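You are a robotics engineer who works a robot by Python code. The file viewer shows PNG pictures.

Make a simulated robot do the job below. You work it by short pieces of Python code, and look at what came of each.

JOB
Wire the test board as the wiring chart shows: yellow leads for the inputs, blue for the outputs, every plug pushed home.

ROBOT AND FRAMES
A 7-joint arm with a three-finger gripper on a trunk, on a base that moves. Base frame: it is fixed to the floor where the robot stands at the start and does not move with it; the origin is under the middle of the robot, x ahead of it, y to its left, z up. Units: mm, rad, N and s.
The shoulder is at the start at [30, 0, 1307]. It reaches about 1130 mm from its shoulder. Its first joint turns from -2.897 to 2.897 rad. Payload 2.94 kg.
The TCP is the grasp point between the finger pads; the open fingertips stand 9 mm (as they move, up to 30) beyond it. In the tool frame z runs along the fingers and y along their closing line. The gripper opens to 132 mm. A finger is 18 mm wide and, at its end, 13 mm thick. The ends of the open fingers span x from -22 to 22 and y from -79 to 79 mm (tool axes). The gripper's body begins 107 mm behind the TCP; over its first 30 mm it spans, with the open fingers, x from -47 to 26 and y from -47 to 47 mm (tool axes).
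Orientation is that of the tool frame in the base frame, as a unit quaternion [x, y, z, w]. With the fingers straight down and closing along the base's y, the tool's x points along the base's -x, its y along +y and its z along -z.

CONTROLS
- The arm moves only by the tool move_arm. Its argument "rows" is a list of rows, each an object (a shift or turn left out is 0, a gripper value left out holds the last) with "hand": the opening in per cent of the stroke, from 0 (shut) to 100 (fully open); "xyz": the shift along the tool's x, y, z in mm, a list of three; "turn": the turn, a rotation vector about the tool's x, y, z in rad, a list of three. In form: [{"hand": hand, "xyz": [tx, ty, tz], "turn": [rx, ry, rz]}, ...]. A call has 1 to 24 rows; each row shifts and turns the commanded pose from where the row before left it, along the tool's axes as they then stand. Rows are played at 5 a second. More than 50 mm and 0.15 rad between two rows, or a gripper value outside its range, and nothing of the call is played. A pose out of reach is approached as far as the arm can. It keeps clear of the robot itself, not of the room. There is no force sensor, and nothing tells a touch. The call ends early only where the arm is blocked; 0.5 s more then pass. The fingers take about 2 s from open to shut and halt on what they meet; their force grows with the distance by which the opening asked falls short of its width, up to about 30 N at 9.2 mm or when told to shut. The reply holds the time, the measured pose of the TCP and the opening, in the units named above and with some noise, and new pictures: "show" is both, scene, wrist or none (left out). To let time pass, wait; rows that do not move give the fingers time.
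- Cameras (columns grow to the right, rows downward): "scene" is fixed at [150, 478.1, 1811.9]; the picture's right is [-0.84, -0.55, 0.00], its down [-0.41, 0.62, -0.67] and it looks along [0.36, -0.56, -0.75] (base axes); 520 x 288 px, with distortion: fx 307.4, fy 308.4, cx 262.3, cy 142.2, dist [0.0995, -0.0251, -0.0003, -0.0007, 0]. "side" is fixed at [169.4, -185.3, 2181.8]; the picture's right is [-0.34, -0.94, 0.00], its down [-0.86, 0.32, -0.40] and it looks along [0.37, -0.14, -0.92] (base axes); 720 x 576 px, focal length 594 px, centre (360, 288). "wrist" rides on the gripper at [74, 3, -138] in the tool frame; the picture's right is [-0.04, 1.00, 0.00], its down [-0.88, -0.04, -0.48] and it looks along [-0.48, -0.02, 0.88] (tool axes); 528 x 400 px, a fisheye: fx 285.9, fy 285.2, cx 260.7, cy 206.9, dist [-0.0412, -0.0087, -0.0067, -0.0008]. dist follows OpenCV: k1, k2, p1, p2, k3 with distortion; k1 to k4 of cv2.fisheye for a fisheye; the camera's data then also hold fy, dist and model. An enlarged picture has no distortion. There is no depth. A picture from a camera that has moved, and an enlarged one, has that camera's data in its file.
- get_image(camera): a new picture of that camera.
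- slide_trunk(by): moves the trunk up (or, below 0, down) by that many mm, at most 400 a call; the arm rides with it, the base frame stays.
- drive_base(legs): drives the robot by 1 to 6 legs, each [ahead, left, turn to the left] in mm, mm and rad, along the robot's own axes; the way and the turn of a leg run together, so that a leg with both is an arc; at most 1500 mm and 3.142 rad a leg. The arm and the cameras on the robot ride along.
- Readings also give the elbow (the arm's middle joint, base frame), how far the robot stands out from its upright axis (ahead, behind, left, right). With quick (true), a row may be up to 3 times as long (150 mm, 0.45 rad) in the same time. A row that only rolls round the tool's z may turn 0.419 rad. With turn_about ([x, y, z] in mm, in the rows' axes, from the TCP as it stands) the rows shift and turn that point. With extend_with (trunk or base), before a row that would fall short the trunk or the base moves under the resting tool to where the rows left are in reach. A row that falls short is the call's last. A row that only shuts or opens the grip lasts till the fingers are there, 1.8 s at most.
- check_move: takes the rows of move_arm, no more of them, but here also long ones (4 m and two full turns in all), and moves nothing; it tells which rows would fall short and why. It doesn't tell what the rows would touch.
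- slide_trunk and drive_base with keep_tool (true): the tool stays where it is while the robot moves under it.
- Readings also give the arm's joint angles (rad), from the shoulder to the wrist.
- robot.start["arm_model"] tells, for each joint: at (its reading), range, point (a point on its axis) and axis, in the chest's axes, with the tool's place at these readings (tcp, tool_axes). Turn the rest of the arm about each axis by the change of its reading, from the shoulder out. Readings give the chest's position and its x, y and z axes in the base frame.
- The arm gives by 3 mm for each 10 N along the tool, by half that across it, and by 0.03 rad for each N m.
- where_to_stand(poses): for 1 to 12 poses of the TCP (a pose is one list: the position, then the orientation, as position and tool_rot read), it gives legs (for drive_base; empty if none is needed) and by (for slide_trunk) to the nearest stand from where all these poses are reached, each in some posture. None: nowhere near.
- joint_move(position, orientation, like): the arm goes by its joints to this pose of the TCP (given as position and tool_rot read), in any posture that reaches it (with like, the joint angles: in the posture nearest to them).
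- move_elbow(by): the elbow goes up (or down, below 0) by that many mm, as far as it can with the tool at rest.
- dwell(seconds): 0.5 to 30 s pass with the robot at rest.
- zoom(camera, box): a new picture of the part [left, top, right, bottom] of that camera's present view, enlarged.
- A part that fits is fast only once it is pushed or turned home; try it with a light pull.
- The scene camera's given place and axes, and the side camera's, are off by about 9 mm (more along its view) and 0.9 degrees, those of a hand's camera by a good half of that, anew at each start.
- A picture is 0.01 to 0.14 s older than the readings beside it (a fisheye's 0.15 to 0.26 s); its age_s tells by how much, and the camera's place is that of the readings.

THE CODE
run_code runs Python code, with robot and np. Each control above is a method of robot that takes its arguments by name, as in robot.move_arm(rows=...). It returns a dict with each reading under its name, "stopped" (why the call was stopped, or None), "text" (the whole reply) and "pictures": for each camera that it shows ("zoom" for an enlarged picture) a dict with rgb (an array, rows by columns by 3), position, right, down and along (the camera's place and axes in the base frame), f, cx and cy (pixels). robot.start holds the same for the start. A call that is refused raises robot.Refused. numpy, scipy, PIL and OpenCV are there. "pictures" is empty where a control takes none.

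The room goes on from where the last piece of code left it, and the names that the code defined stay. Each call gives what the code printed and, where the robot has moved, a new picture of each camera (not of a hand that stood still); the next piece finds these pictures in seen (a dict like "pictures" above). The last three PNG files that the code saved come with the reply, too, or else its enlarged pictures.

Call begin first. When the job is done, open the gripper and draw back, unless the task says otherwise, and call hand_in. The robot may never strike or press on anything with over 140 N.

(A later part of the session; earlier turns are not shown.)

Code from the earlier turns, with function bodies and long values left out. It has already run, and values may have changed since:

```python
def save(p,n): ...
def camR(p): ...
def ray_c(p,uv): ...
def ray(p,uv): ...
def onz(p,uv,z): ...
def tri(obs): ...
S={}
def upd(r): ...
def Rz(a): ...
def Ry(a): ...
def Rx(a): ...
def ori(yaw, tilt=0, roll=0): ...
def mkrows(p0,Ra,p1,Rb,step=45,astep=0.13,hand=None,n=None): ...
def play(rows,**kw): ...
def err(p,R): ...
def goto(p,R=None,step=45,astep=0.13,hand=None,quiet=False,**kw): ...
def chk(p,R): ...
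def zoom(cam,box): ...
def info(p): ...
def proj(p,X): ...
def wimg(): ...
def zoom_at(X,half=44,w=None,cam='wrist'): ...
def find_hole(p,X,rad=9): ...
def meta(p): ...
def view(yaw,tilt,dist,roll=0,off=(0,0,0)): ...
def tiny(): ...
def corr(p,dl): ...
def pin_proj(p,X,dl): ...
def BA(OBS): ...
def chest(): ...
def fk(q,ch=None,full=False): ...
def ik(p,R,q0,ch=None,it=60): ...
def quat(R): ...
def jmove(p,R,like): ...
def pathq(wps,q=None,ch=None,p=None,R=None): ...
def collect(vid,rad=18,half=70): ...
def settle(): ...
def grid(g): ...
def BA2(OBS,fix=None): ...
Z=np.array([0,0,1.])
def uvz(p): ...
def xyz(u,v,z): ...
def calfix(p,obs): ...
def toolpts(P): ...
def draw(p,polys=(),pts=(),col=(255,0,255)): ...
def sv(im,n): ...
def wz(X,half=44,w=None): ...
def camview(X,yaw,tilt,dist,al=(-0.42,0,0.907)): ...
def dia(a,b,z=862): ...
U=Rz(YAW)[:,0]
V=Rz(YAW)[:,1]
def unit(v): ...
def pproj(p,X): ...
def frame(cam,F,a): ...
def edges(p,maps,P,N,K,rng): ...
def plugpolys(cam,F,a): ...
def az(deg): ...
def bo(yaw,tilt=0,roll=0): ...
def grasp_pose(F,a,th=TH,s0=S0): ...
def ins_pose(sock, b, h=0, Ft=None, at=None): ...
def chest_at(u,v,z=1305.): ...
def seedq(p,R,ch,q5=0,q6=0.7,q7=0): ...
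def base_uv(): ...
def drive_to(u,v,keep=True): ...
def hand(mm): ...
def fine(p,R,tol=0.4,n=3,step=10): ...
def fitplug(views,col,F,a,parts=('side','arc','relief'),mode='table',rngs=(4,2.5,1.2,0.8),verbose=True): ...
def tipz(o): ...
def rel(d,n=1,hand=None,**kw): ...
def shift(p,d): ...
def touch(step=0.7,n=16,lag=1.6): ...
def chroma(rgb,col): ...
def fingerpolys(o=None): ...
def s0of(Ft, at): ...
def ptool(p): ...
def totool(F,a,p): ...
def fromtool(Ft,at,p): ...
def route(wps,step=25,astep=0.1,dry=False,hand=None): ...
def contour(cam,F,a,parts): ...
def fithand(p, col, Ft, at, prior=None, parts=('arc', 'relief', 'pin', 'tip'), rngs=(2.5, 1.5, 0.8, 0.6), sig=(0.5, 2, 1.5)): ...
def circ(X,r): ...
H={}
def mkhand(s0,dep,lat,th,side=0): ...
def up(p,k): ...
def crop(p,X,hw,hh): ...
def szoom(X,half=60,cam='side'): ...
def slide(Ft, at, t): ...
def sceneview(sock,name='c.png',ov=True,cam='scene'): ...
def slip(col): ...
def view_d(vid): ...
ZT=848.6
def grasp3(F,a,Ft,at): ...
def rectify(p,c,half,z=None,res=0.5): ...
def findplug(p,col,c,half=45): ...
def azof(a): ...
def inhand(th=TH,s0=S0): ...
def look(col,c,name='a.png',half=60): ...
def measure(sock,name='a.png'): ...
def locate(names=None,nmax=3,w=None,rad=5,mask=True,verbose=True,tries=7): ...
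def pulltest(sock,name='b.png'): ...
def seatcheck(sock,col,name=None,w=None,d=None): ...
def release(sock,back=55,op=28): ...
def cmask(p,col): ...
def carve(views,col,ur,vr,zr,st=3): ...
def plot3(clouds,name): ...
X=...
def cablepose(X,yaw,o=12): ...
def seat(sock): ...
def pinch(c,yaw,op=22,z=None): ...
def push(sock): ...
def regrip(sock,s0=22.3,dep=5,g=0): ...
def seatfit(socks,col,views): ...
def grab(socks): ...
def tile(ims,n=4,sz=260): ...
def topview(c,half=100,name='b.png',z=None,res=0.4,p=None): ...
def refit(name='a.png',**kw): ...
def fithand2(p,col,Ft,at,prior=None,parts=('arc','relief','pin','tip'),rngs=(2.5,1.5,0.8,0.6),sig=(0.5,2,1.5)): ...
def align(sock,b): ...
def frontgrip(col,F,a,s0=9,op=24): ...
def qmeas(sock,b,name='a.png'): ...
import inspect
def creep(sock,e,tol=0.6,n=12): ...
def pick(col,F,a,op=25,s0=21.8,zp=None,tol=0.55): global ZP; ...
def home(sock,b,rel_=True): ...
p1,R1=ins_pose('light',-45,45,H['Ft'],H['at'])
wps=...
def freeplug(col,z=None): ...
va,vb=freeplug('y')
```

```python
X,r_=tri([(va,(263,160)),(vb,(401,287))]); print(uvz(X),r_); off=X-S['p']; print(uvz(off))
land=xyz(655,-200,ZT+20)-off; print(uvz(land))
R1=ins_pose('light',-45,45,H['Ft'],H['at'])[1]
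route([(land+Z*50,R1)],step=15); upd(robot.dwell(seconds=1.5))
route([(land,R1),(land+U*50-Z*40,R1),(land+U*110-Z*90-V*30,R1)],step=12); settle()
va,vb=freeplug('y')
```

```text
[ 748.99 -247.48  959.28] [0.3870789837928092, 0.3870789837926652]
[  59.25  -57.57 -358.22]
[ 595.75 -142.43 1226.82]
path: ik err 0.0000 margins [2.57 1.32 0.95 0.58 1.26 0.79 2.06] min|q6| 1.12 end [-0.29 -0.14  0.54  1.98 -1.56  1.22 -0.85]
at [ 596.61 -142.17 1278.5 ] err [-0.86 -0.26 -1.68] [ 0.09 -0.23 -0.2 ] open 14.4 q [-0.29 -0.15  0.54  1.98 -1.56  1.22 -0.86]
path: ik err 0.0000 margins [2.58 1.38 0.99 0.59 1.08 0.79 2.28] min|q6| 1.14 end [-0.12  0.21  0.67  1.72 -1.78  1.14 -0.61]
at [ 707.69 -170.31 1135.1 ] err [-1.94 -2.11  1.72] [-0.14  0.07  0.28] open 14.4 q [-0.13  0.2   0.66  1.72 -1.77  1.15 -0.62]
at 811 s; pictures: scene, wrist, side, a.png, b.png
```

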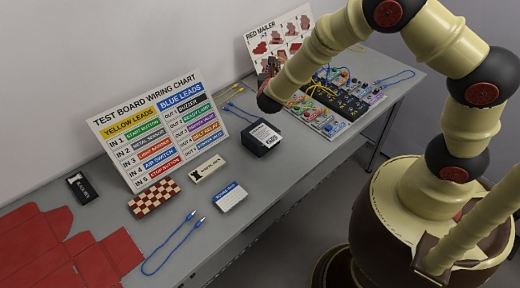

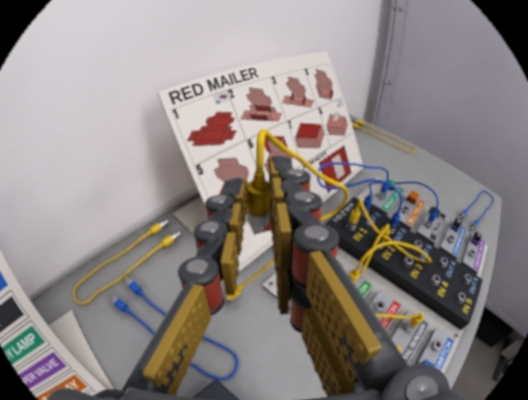

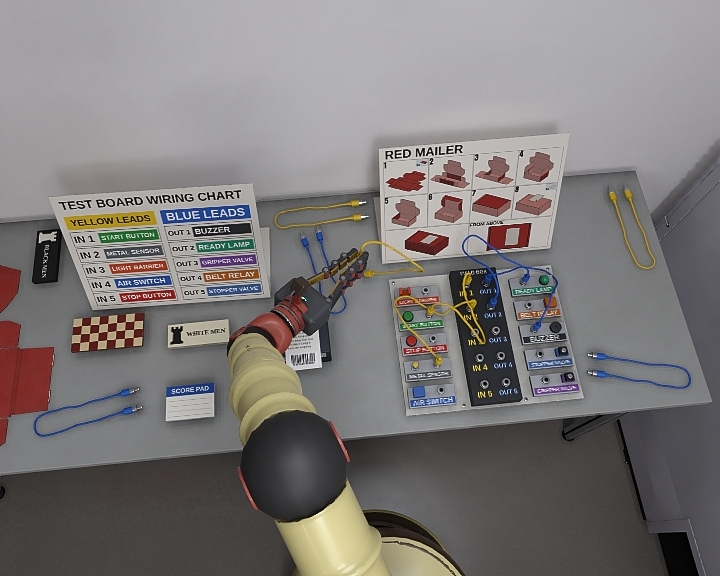

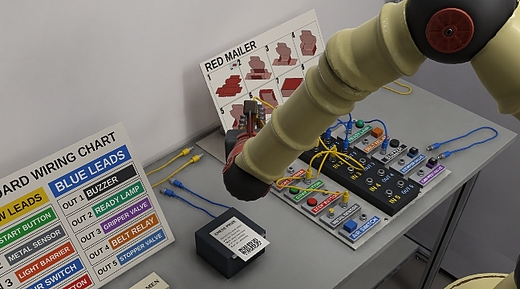

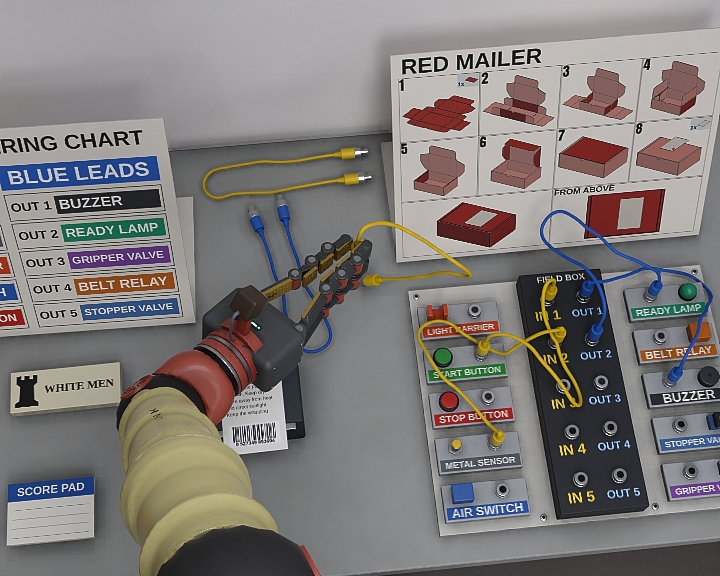

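```python
route([(xyz(690,-180,1020),R1)],step=15); settle()
save(szoom(xyz(740,-290,900),130,cam='side'),'a.png')
route([(xyz(700,-260,985),R1)],step=15); settle()
save(szoom(xyz(740,-290,900),130,cam='side'),'b.png')
```

```text
path: ik err 0.0000 margins [2.74 1.69 0.87 0.86 0.99 0.81 2.47] min|q6| 1.16 end [-0.12  0.37  0.78  1.65 -1.87  1.19 -0.39]
at [ 690.67 -181.73 1021.7 ] err [-0.67  1.73 -1.7 ] [-0.01  0.11 -0.27] open 14.4 q [-0.12  0.36  0.79  1.66 -1.88  1.2  -0.38]
path: ik err 0.0000 margins [2.81 1.65 0.82 0.92 0.79 0.83 2.66] min|q6| 1.17 end [ 0.05  0.41  0.83  1.63 -2.07  1.17 -0.3 ]
at [ 697.93 -260.25  985.2 ] err [ 2.07  0.25 -0.2 ] [-0.08  0.03  0.2 ] open 14.4 q [ 0.04  0.4   0.84  1.63 -2.06  1.18 -0.3 ]
at 818 s; pictures: scene, wrist, side, a.png, b.png
```

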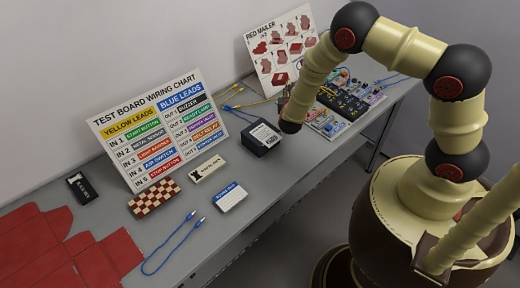

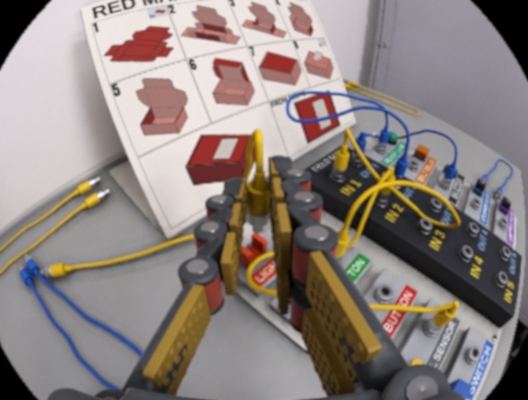

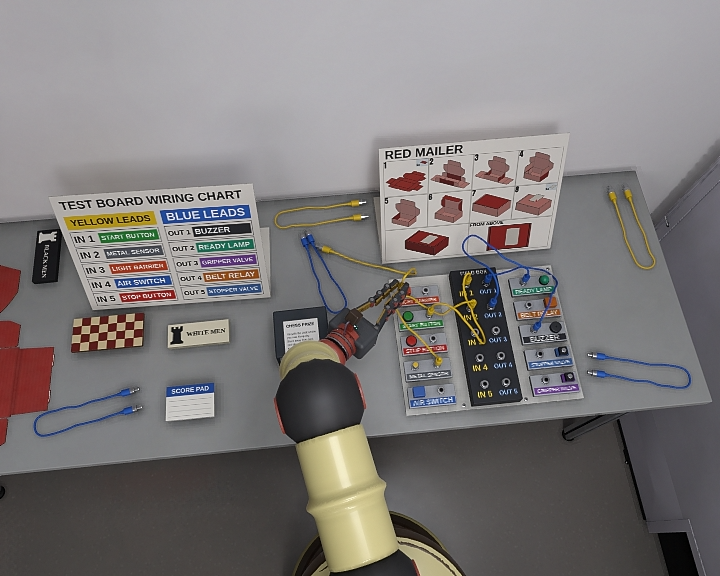

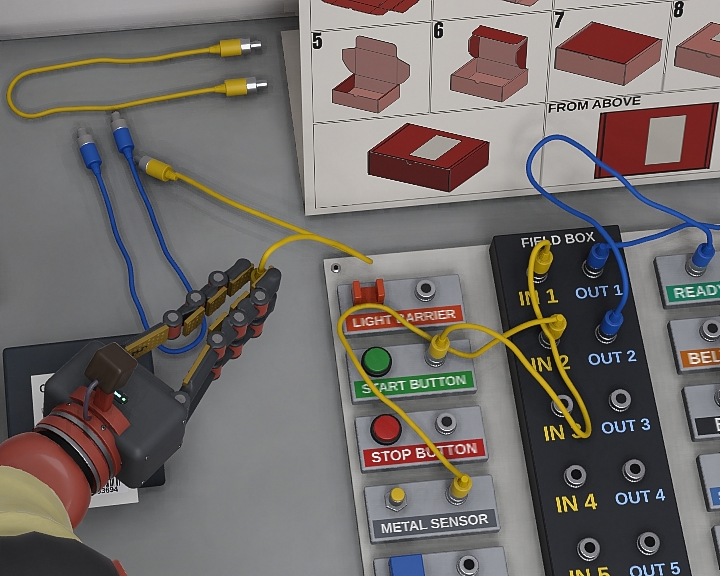

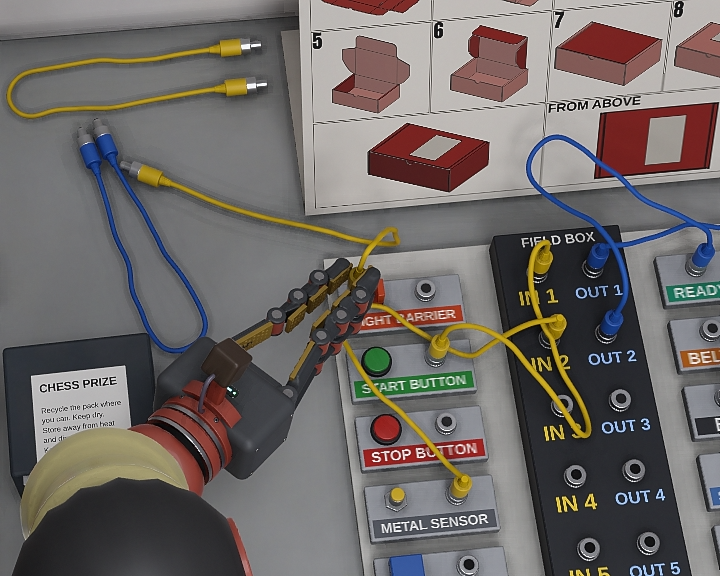

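```python
p1,R1=ins_pose('light',-45,40,H['Ft'],H['at'])
route([(p1+Z*20,R1),(p1,R1)],step=15); settle(); refit('a.png')
save(szoom(xyz(660,-220,900),130,cam='side'),'b.png'); save(szoom(xyz(620,-170,920),70,cam='scene'),'c.png')
```

```text
path: ik err 0.0000 margins [2.66 1.55 0.81 0.97 0.64 0.85 2.71] min|q6| 1.14 end [ 0.2   0.51  0.85  1.53 -2.23  1.15 -0.27]
at [ 726.06 -326.27  947.4 ] err [-0.2  -2.18  1.14] [ 0.  -0.1  0. ] open 14.4 q [ 0.19  0.5   0.85  1.54 -2.22  1.16 -0.26]
hand: s0,depth,lat [21.53  3.5  -0.34] theta 14.7 side -3.4 score 0.96 open 14.4
at 821 s; pictures: scene, wrist, side, a.png, b.png, c.png
```

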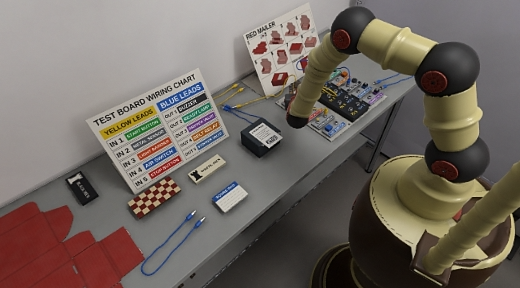

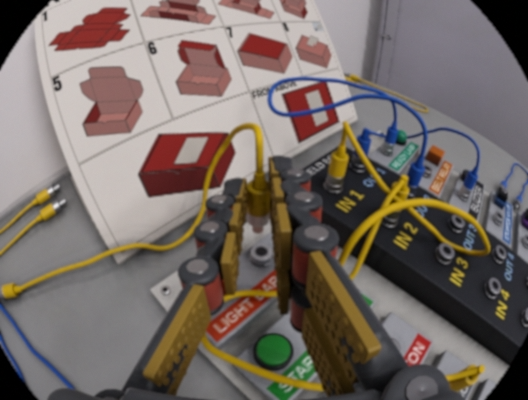

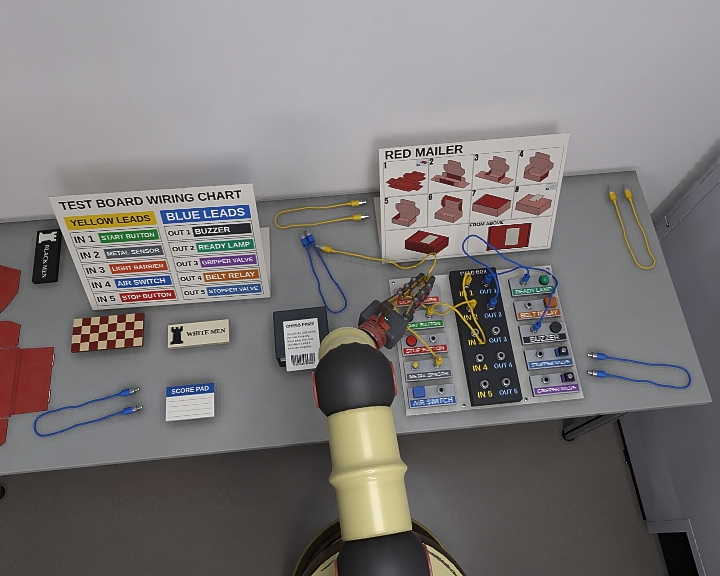

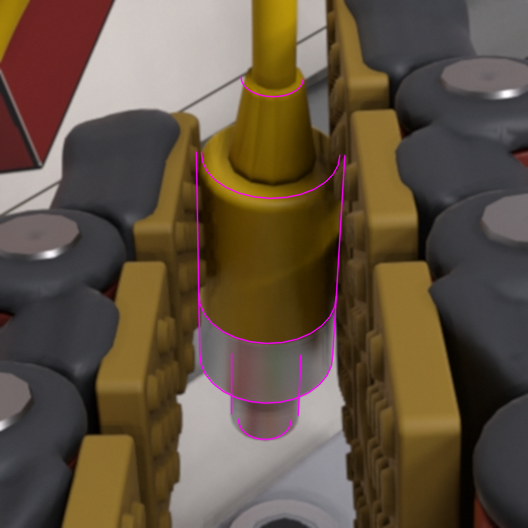

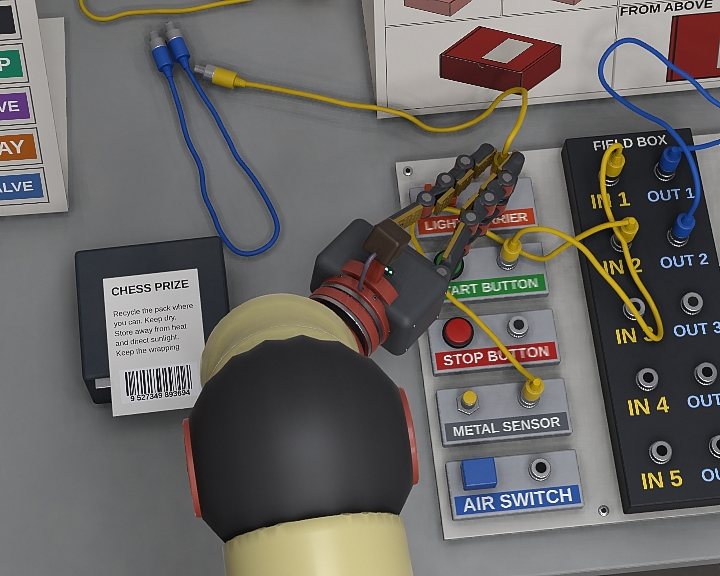

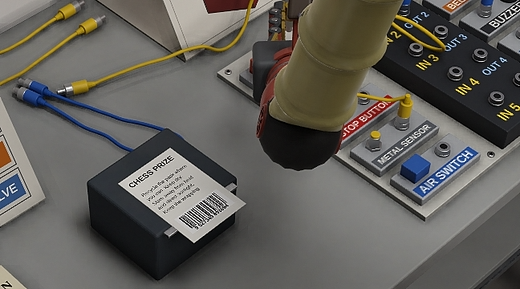

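```python
e=align('light',-45)
if H['ok']:
    ok=home('light',-45,rel_=False); print(ok)
    if ok: rel(Z*max(0,-H['cmd']-12.5),2); release('light',back=32,op=23)
save(szoom(xyz(660,-220,900),130,cam='side'),'b.png')
```

```text
tip-socket [0.57 1.95 9.85] axis [-0.  0. -1.] corr [-1.8   0.65 -1.17] ['light', 'in3', 'out3', 0.13] slip 0.05 open 14.4
  tip-socket [-0.02 -0.31  2.29] axis [-0.  0. -1.] corr [-1.07  1.7  -2.11] ['in3', 'out3', 0.04] slip 0.05 open 14.4
  tip-socket [-0.18 -0.26  1.34] axis [-0.  0. -1.] corr [-0.85  0.84 -0.81] ['in3', 'out3', 0.03] slip 0.07 open 14.4
centred
cmd -3.5 depth -2.73 fwd -0.26 side -0.25 tilt 0.24 slip 0.05 open 14.4 ['stop', 'in3', 'out3', 0.06]
cmd -11.0 depth -6.72 fwd -0.22 side 0.26 tilt 0.65 slip 0.02 open 14.2 ['stop', 'in3', 'out3', 0.04]
cmd -16.0 depth -10.96 fwd -0.10 side 0.15 tilt 0.82 slip 0.02 open 14.2 ['stop', 'in3', 'out3', 0.04]
True
light collar gap -0.45 ['stop', 'in3', 'out3', 0.06]
at 832 s; pictures: scene, wrist, side, a.png, c.png, b.png
```

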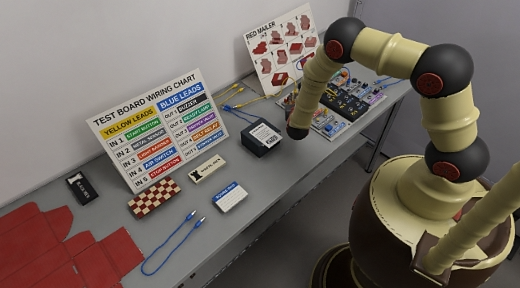

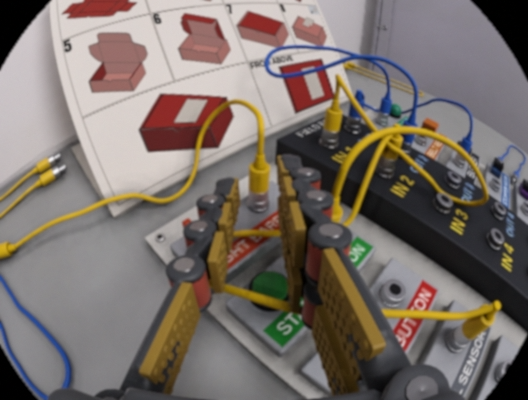

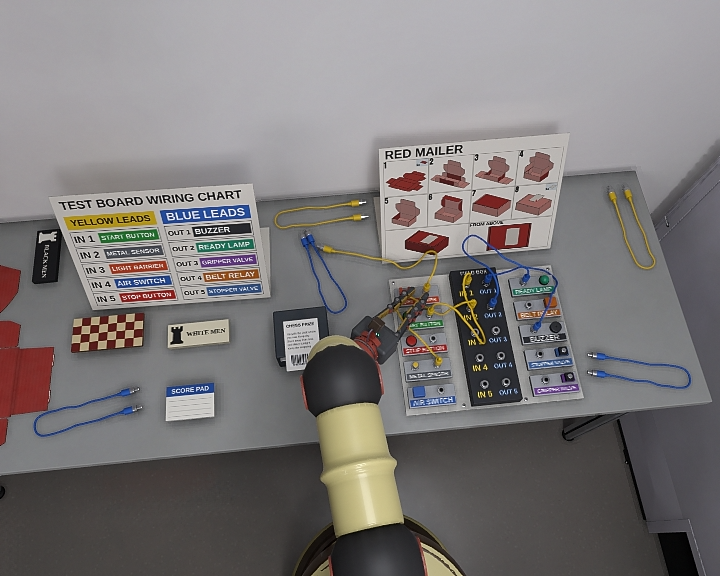

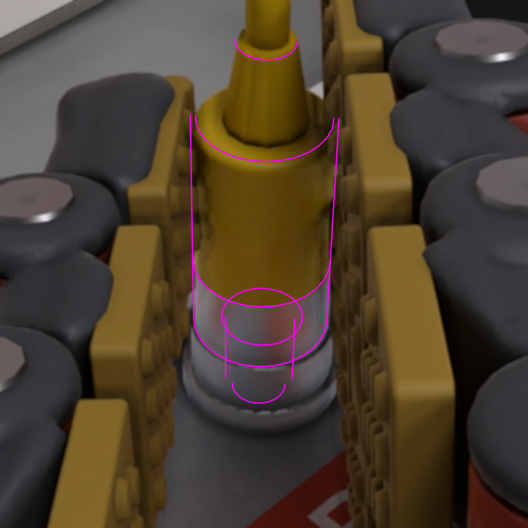

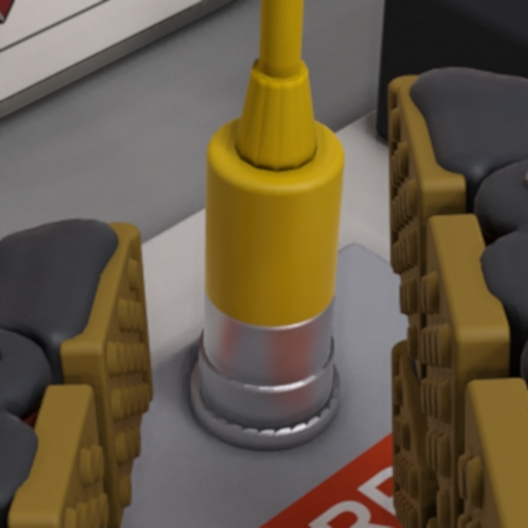

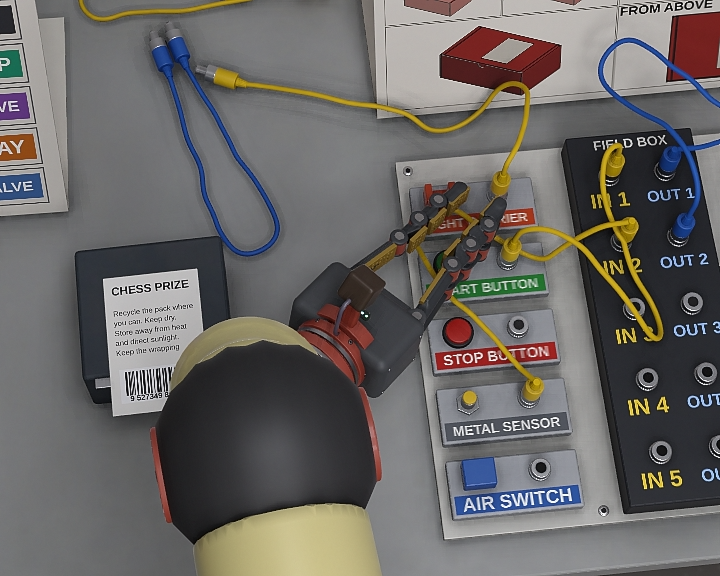

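```python
route([(S['p']+Z*110,S['R']),(xyz(610,-370,1040),bo(135,-60))],step=20); settle()
v1=wz(xyz(665,-430,930),95); save(v1,'a.png')
route([(xyz(640,-380,1100),bo(90,-20)),(xyz(690,-400,1110),bo(20,0)),(xyz(760,-440,1110),bo(0,0))]); settle()
v2=wz(xyz(665,-430,930),95); save(v2,'b.png')
route([(xyz(800,-150,1110),bo(70,0))]); settle()
s1=szoom(xyz(665,-420,930),60,cam='side'); s2=szoom(xyz(665,-420,930),45,cam='scene'); save(s2,'c.png')
```

```text
path: ik err 0.0001 margins [2.51 1.5  0.79 0.61 0.58 0.83 2.66] min|q6| 0.79 end [ 0.35  0.04  0.8   1.96 -2.28  0.79 -0.3 ]
at [ 610.8  -371.38 1039.8 ] err [-0.8   1.38  0.2 ] [ 0.33  0.66 -0.4 ] open 22.8 q [ 0.35  0.03  0.81  1.96 -2.29  0.8  -0.29]
path: ik err 0.0001 margins [2.24 1.25 0.43 0.62 0.7  0.81 1.51] min|q6| 0.59 end [ 0.62  0.81 -0.03  1.16  0.    1.2  -0.38]
at [ 759.28 -438.14 1109.8 ] err [ 0.72 -1.86  0.2 ] [-0.4  -0.41  0.07] open 22.8 q [ 0.62  0.77  0.01  1.16  0.    1.2  -0.37]
path: ik err 0.0000 margins [2.27 1.29 0.47 1.13 2.86 0.81 1.8 ] min|q6| 1.16 end [ 0.22  0.74  0.03  1.2  -0.    1.17 -1.2 ]
at [ 798.23 -151.05 1108.1 ] err [1.77 1.05 1.9 ] [ 0.05 -0.1   0.02] open 22.8 q [ 0.23  0.72  0.06  1.2  -0.    1.16 -1.2 ]
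at 848 s; pictures: scene, wrist, side, a.png, b.png, c.png
```

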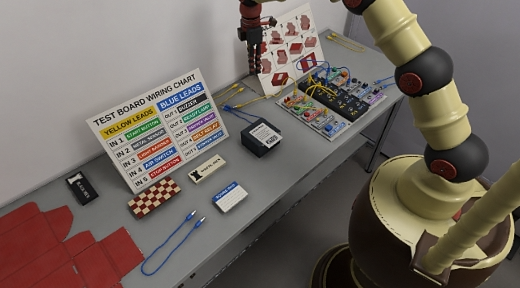

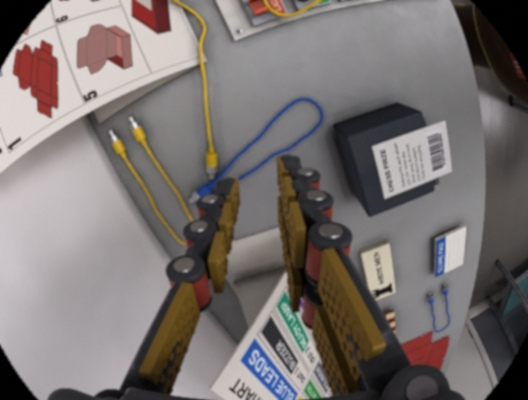

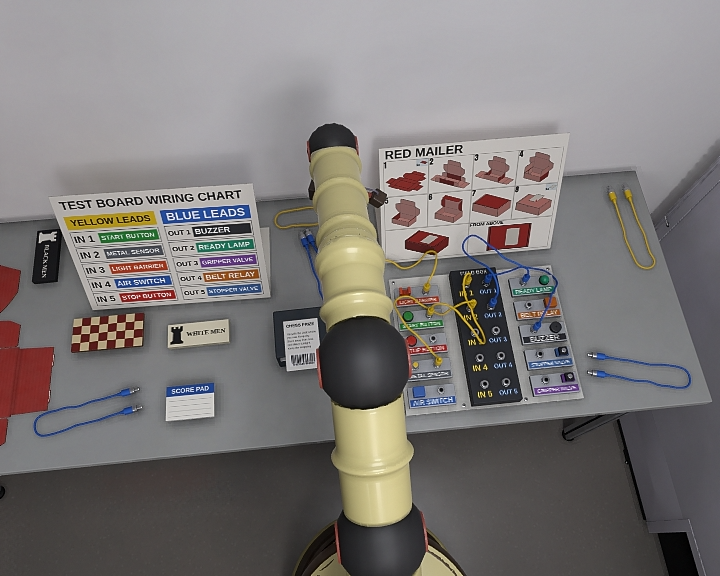

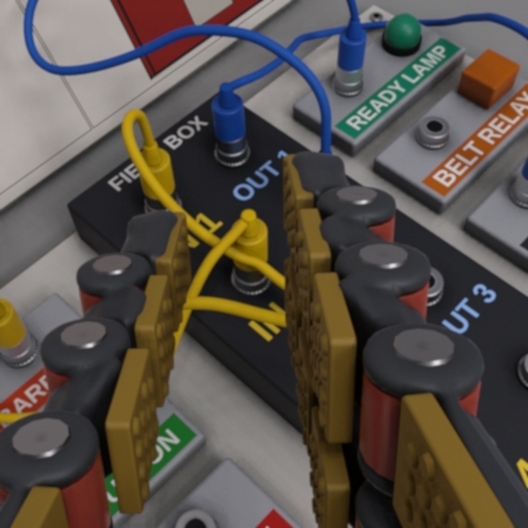

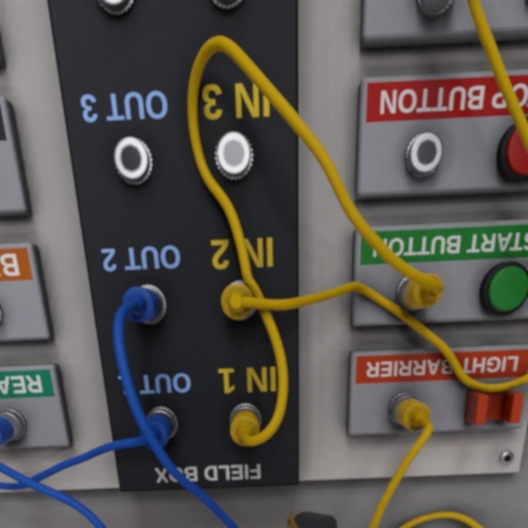

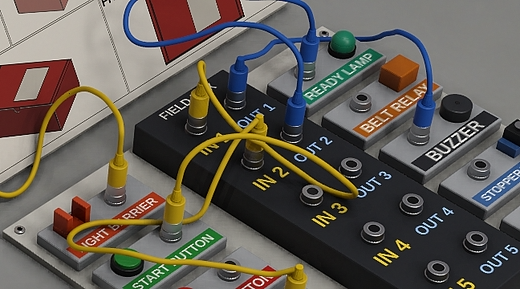

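```python
c=carve([v2,s1,s2],'y',(560,780),(-480,-330),(870,1020),1.5); print(len(c)); plot3([c],'c.png')
for u0 in range(570,700,10):
    k=(c[:,0]>=u0)&(c[:,0]<u0+10); cc=c[k]
    if len(cc):
        from scipy.cluster.hierarchy import fclusterdata
        lab=fclusterdata(cc,4,criterion='distance') if len(cc)>1 else np.ones(1)
        print(u0,[ (np.round(cc[lab==l].mean(0)).tolist(),int((lab==l).sum())) for l in np.unique(lab) if (lab==l).sum()>25])
save(s1,'a.png')
```

```text
21941
570 []
580 [([585.0, -335.0, 904.0], 73), ([590.0, -446.0, 912.0], 39)]
590 [([598.0, -452.0, 887.0], 57), ([595.0, -448.0, 913.0], 453), ([595.0, -434.0, 904.0], 50), ([598.0, -428.0, 892.0], 129)]
600 [([605.0, -432.0, 935.0], 146), ([603.0, -432.0, 887.0], 324), ([608.0, -438.0, 911.0], 31), ([605.0, -456.0, 904.0], 383), ([604.0, -456.0, 883.0], 148)]
610 [([615.0, -425.0, 942.0], 187), ([612.0, -438.0, 911.0], 32), ([615.0, -459.0, 892.0], 127), ([613.0, -452.0, 915.0], 85)]
620 [([625.0, -416.0, 950.0], 110), ([625.0, -457.0, 892.0], 117)]
630 [([637.0, -348.0, 998.0], 59), ([635.0, -452.0, 897.0], 171), ([635.0, -408.0, 955.0], 119)]
640 [([646.0, -400.0, 957.0], 141), ([646.0, -445.0, 904.0], 183), ([647.0, -444.0, 923.0], 78)]
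650 [([655.0, -394.0, 959.0], 148), ([658.0, -427.0, 891.0], 59), ([655.0, -441.0, 924.0], 99), ([657.0, -443.0, 900.0], 314)]
660 [([665.0, -380.0, 938.0], 562), ([666.0, -435.0, 925.0], 457), ([664.0, -450.0, 888.0], 172), ([664.0, -434.0, 885.0], 420)]
670 [([678.0, -355.0, 918.0], 719), ([679.0, -382.0, 883.0], 190), ([676.0, -437.0, 925.0], 868)]
680 [([685.0, -397.0, 910.0], 5245)]
690 [([694.0, -356.0, 891.0], 533), ([691.0, -443.0, 911.0], 174), ([695.0, -426.0, 906.0], 611)]
at 848 s; pictures: c.png, a.png
```

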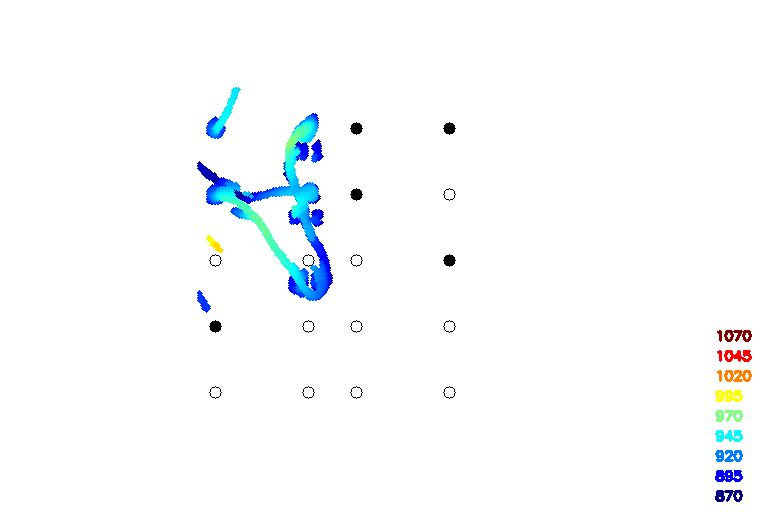

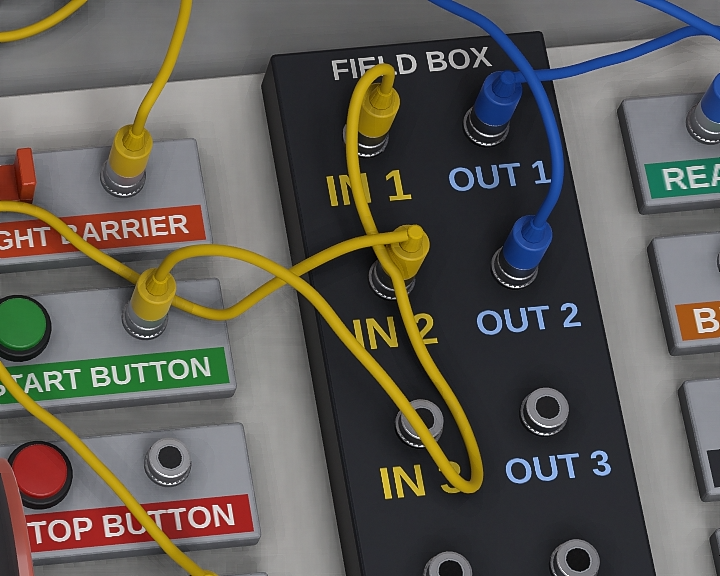

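```python
R=bo(39,0); c0=(605,-432)
route([(xyz(640,-380,1110),R),(xyz(c0[0],c0[1],1040),R),(xyz(c0[0],c0[1],985),R)],hand=hand(18)); settle()
save(wz(xyz(605,-432,935),70),'a.png'); save(szoom(xyz(620,-432,930),40,cam='scene'),'b.png'); print(uvz(S['p']),S['o'])
```

```text
path: ik err 0.0000 margins [2.15 1.39 0.53 0.92 2.86 0.87 1.82] min|q6| 0.73 end [ 0.71  0.5   0.26  1.64  0.01  0.73 -1.15]
at [ 607.95 -433.57  984.5 ] err [-2.95  1.57  0.5 ] [0.01 0.47 0.33] open 17.8 q [ 0.7   0.49  0.29  1.62  0.01  0.72 -1.14]
[ 607.51 -433.89  984.2 ] 17.8
at 853 s; pictures: scene, wrist, side, a.png, b.png
```

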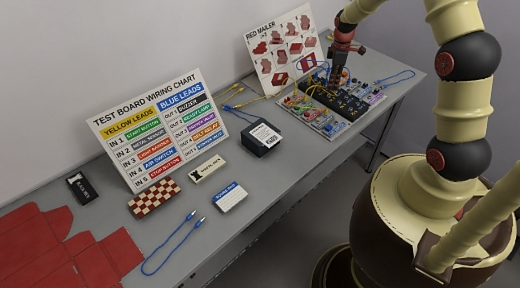

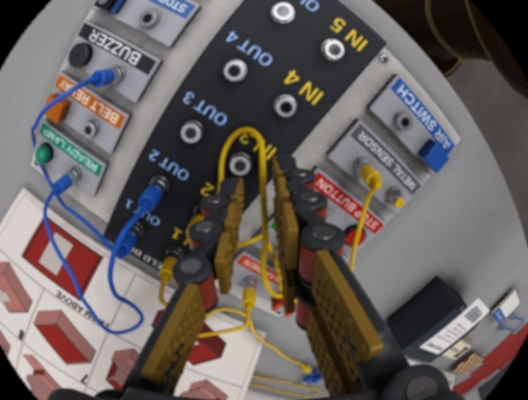

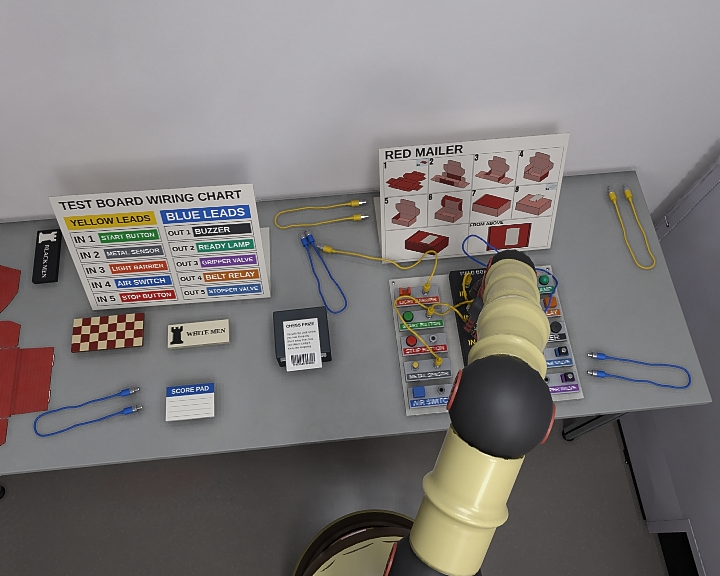

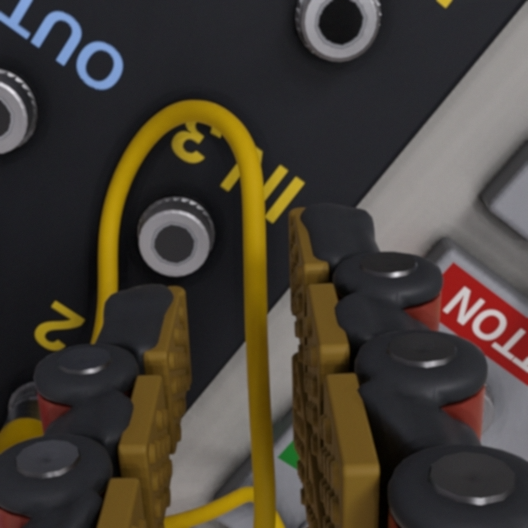

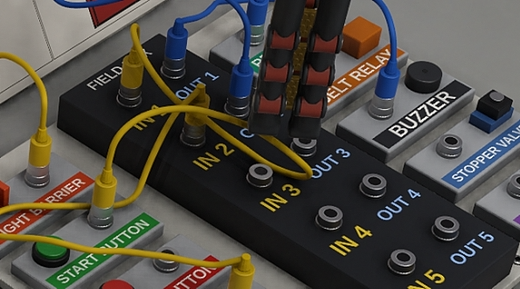

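```python
rel(-Z*32+V*2,4); settle(); upd(robot.move_arm(rows=[{'hand':hand(2.5)}])); settle(); print(S['o'],uvz(S['p']))
rel(Z*18,3); goto(xyz(607,-395,980),bo(25,0),step=8,quiet=True); settle()
save(szoom(xyz(640,-412,930),45,cam='scene'),'b.png'); save(wz(xyz(620,-412,920),110),'a.png'); print(uvz(S['p']),S['o'])
```

```text
2.3 [ 607.7  -431.37  949.6 ]
[ 606.59 -393.9   980.3 ] 2.3
at 859 s; pictures: scene, wrist, side, b.png, a.png
```

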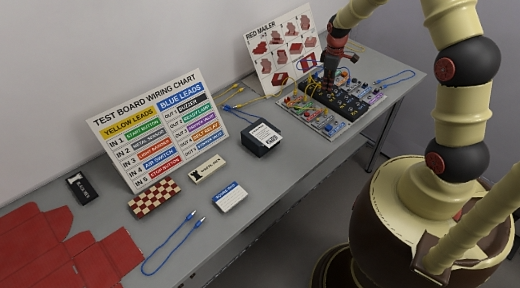

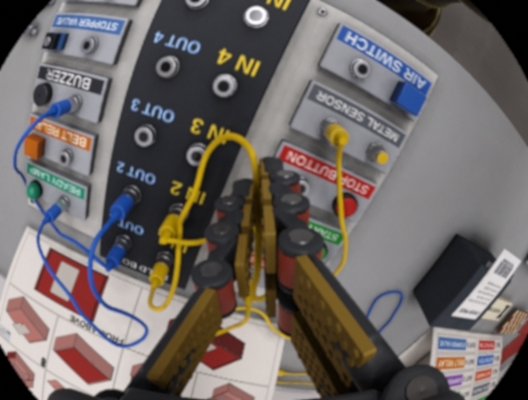

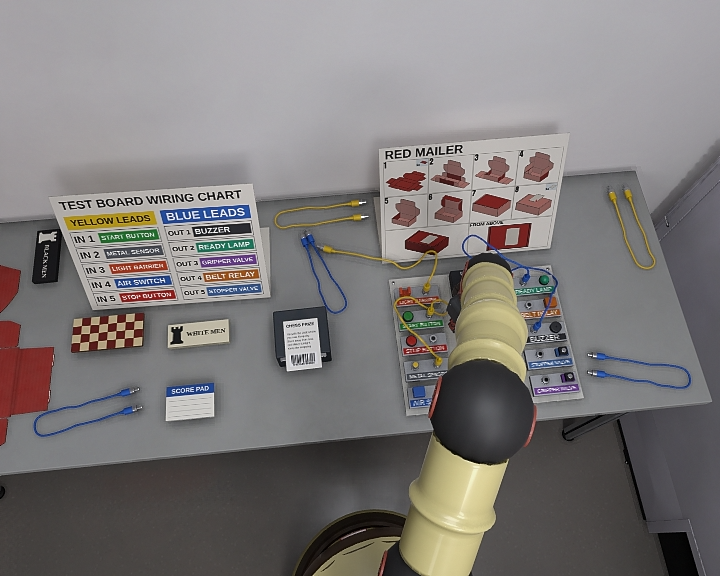

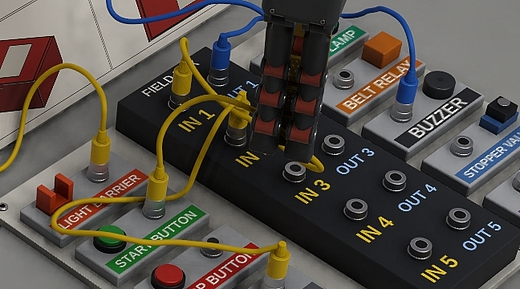

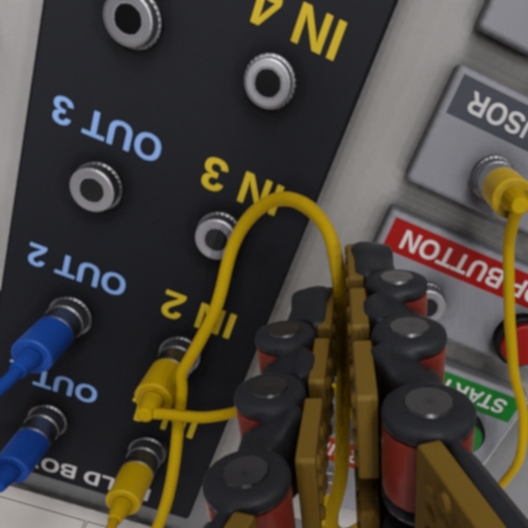

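```python
goto(xyz(609,-374,975),bo(5,0),step=8,quiet=True); rel(-Z*24,3); settle(); print(uvz(S['p']))
upd(robot.move_arm(rows=[{'hand':hand(13)}])); settle(); rel(Z*80,5); goto(xyz(720,-420,1100),bo(0,0),quiet=True); settle()
save(szoom(xyz(640,-412,930),45,cam='scene'),'b.png'); save(wz(xyz(630,-412,910),110),'a.png'); print(uvz(S['p']),S['o'])
```

```text
[ 609.88 -374.29  952.  ]
[ 718.17 -420.78 1098.7 ] 13.3
at 868 s; pictures: scene, wrist, side, b.png, a.png
```

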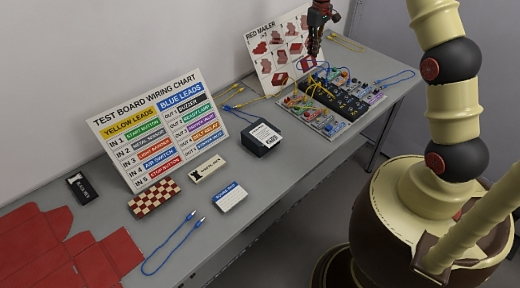

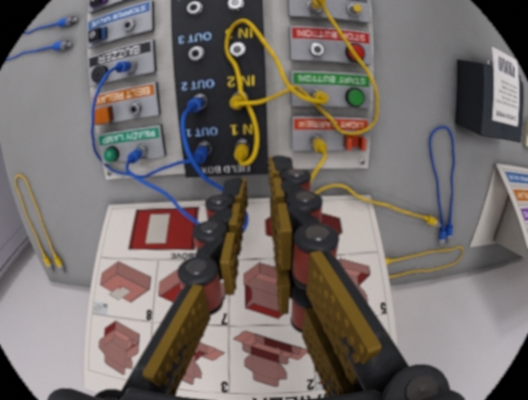

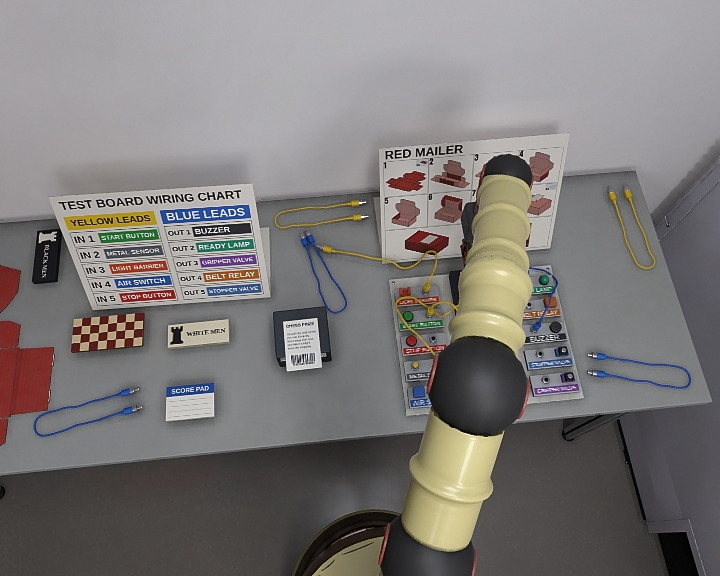

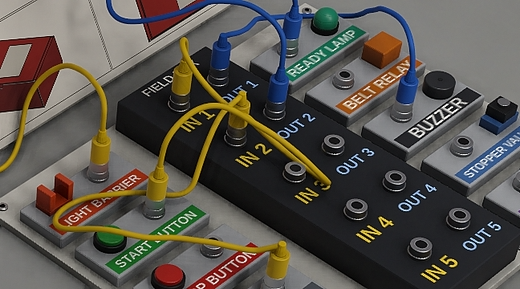

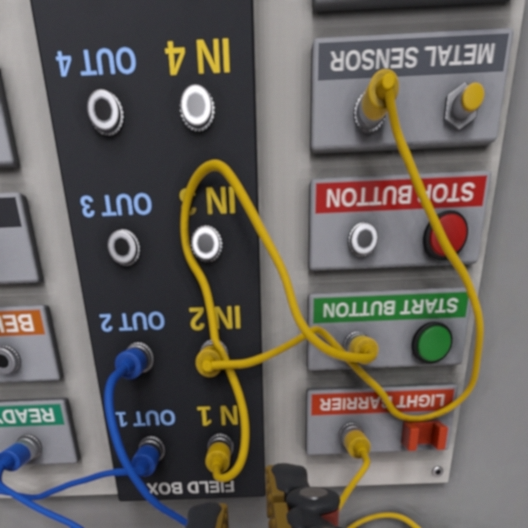

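```python
def cl(c,u0,u1,st=8,mn=20):
    for u in range(u0,u1,st):
        cc=c[(c[:,0]>=u)&(c[:,0]<u+st)]
        if len(cc)>1:
            lab=fclusterdata(cc,3,criterion='distance'); print(u,[(np.round(cc[lab==l].mean(0)).astype(int).tolist(),int((lab==l).sum())) for l in np.unique(lab) if (lab==l).sum()>mn])
v2=wz(xyz(630,-412,910),110)
route([(xyz(690,-300,1110),bo(40,0)),(xyz(640,-280,1110),bo(90,0))]); settle(); v3=wz(xyz(630,-420,920),90); save(v3,'a.png')
s2=szoom(xyz(640,-412,930),45,cam='scene')
c=carve([v2,v3,s2],'y',(570,690),(-480,-370),(893,1000),1.5); cl(c,570,680)
```

```text
path: ik err 0.0001 margins [2.26 1.47 0.6  0.93 2.86 0.92 1.24] min|q6| 0.95 end [ 0.44  0.32  0.23  1.63  0.    0.95 -1.76]
at [ 641.39 -279.38 1112.7 ] err [-1.39 -0.62 -2.7 ] [0.06 0.48 0.2 ] open 13.3 q [ 0.44  0.3   0.25  1.63  0.    0.95 -1.76]
586 [([591, -437, 906], 320)]
594 [([598, -447, 899], 196), ([599, -428, 896], 95), ([598, -427, 919], 252)]
602 [([606, -450, 897], 131), ([606, -425, 923], 355)]
610 [([614, -452, 898], 137), ([614, -417, 934], 228)]
618 [([622, -453, 899], 118), ([622, -412, 940], 154)]
626 [([630, -451, 901], 178), ([630, -407, 946], 126), ([630, -408, 932], 21)]
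634 [([638, -446, 905], 287), ([638, -403, 952], 118)]
642 [([647, -399, 959], 183), ([647, -443, 910], 228)]
650 [([654, -397, 960], 214), ([657, -428, 928], 39), ([655, -444, 896], 59), ([655, -442, 912], 280)]
658 [([661, -428, 895], 60), ([662, -437, 919], 457), ([660, -443, 897], 64), ([663, -392, 960], 201)]
666 [([671, -385, 938], 1326), ([671, -438, 923], 261)]
674 [([678, -420, 923], 2350), ([678, -375, 952], 320)]
at 872 s; pictures: scene, wrist, side, a.png
```

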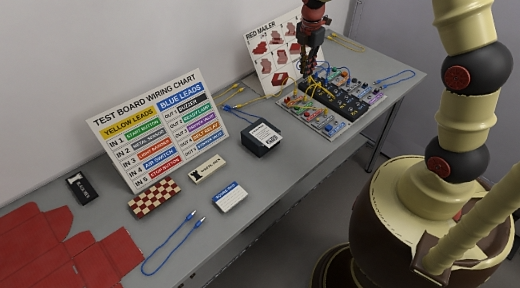

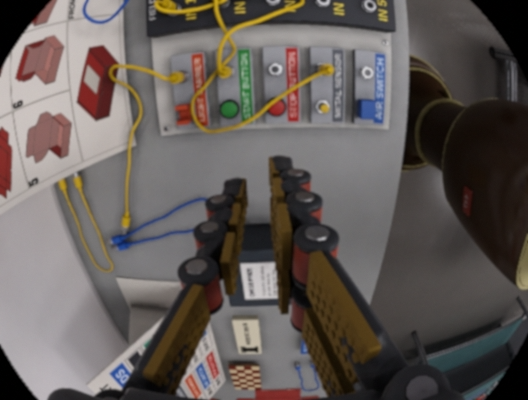

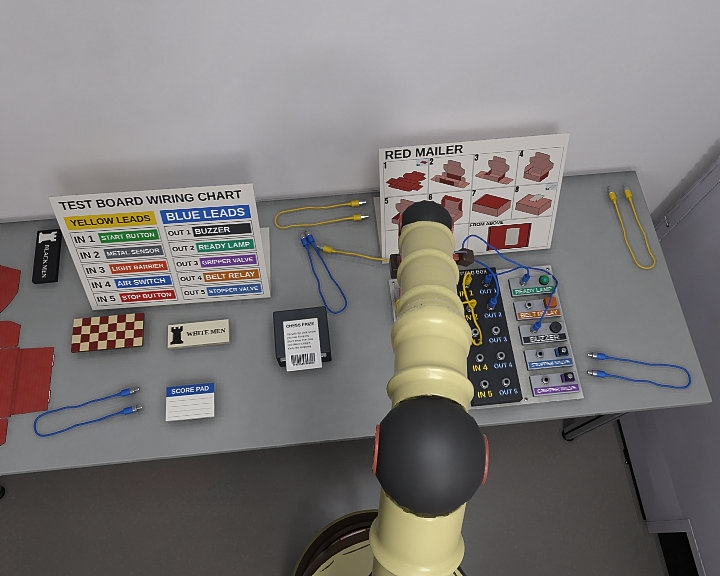

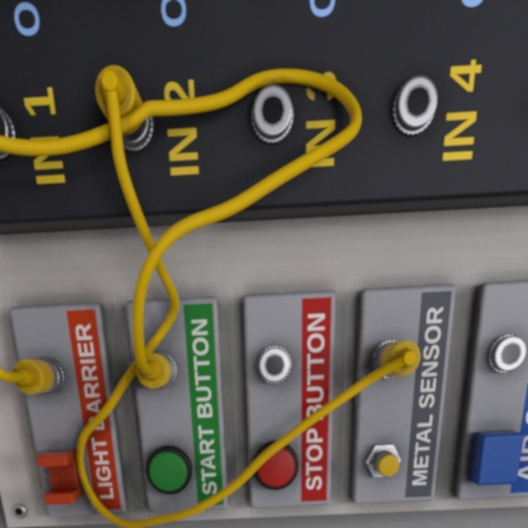

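```python
route([(xyz(800,-160,1080),bo(75,0)),(xyz(885,-140,985),bo(70,0))],hand=hand(25)); settle()
topview((880,-120),80,'b.png',res=0.3)
F,a=look('y',(893,-122)); print(uvz(F),azof(a))
```

```text
path: ik err 0.0001 margins [2.46 0.97 0.5  0.76 2.86 0.8  1.32] min|q6| 0.97 end [ 0.21  1.09  0.05  0.79  0.    1.21 -1.19]
at [ 884.21 -140.67  983.  ] err [0.79 0.67 2.  ] [-0.3  -0.42 -0.39] open 25.5 q [ 0.21  1.07  0.07  0.8   0.01  1.2  -1.2 ]
fit [ 892.14 -108.55  856.  ] az 65.5 el 0.0 n 44 med res 0.09
[ 892.14 -108.55  856.  ] 65.50246464296742
at 877 s; pictures: scene, wrist, side, b.png, a.png
```

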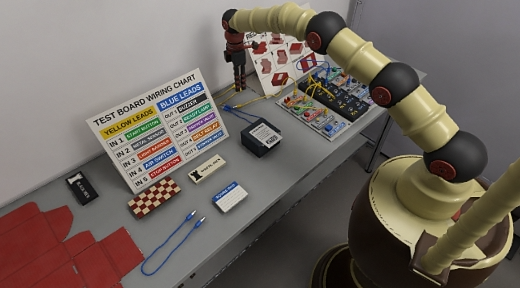

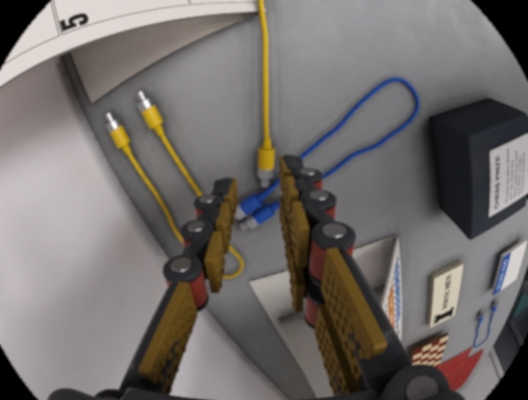

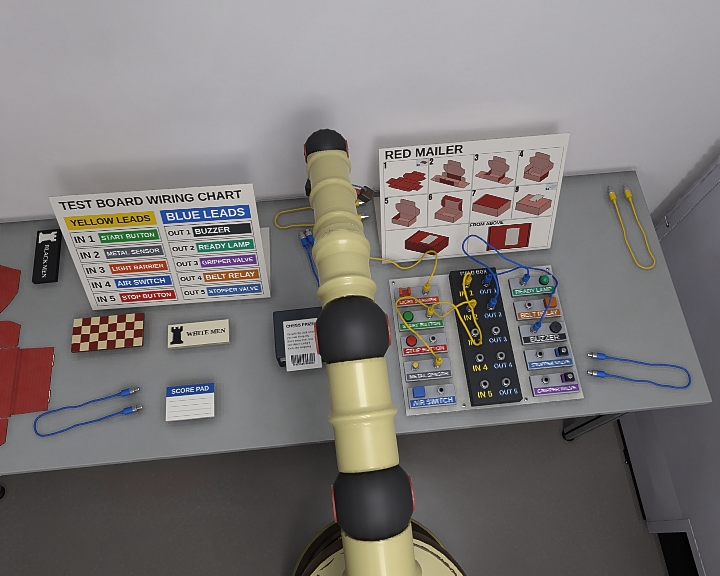

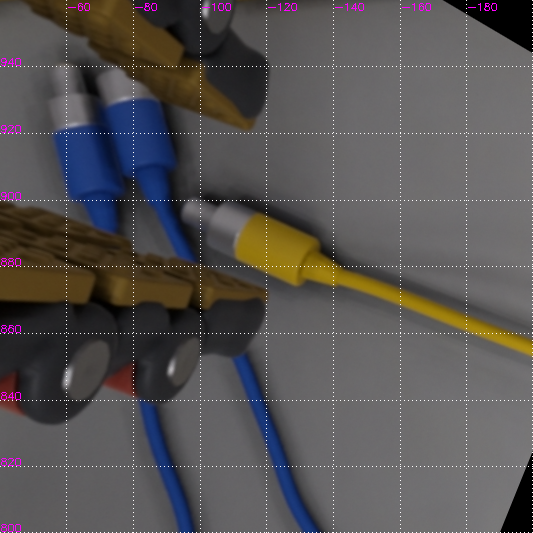

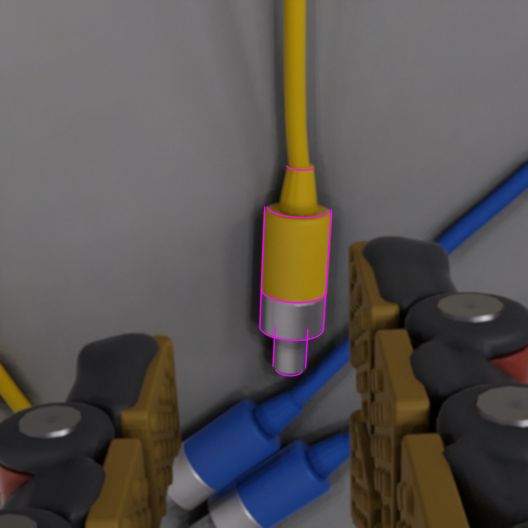

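```python
pick('y',F,a,op=23)
p1,R1=ins_pose('in3',-5,60,H['Ft'],H['at'])
wps=[(xyz(850,-170,1020),bo(68,10)),(xyz(760,-240,1100),bo(100,-10)),(xyz(660,-340,1110),bo(135,-45)),(p1+Z*50,R1),(p1,R1)]
Q=route(wps+[(p1-Z*60,R1)],dry=True)
```

```text
path: ik err 0.0001 margins [2.57 1.01 0.56 0.82 2.55 0.9  1.64] min|q6| 0.92 end [ 0.29  1.02  0.18  0.94  0.31  0.92 -1.37]
at [ 881.5 -136.5  914.8] err [-0.75 -0.66 -1.19] [0.38 0.09 0.2 ] open 22.2 q [ 0.29  1.    0.19  0.94  0.3   0.92 -1.35]
before closing [22.04  1.9   0.84] z 884.2
hand: s0,depth,lat [21.39  3.5  -0.31] theta 15.5 side 0.4 score 0.45 open 14.7
path: ik err 0.4597 margins [2.27 0.72 0.   0.76 0.   0.94 1.3 ] min|q6| 0.26 end [ 0.52 -0.19  1.66  1.38 -2.86  0.96 -0.2 ]
at 884 s; pictures: scene, wrist, side, a.png, b.png
```

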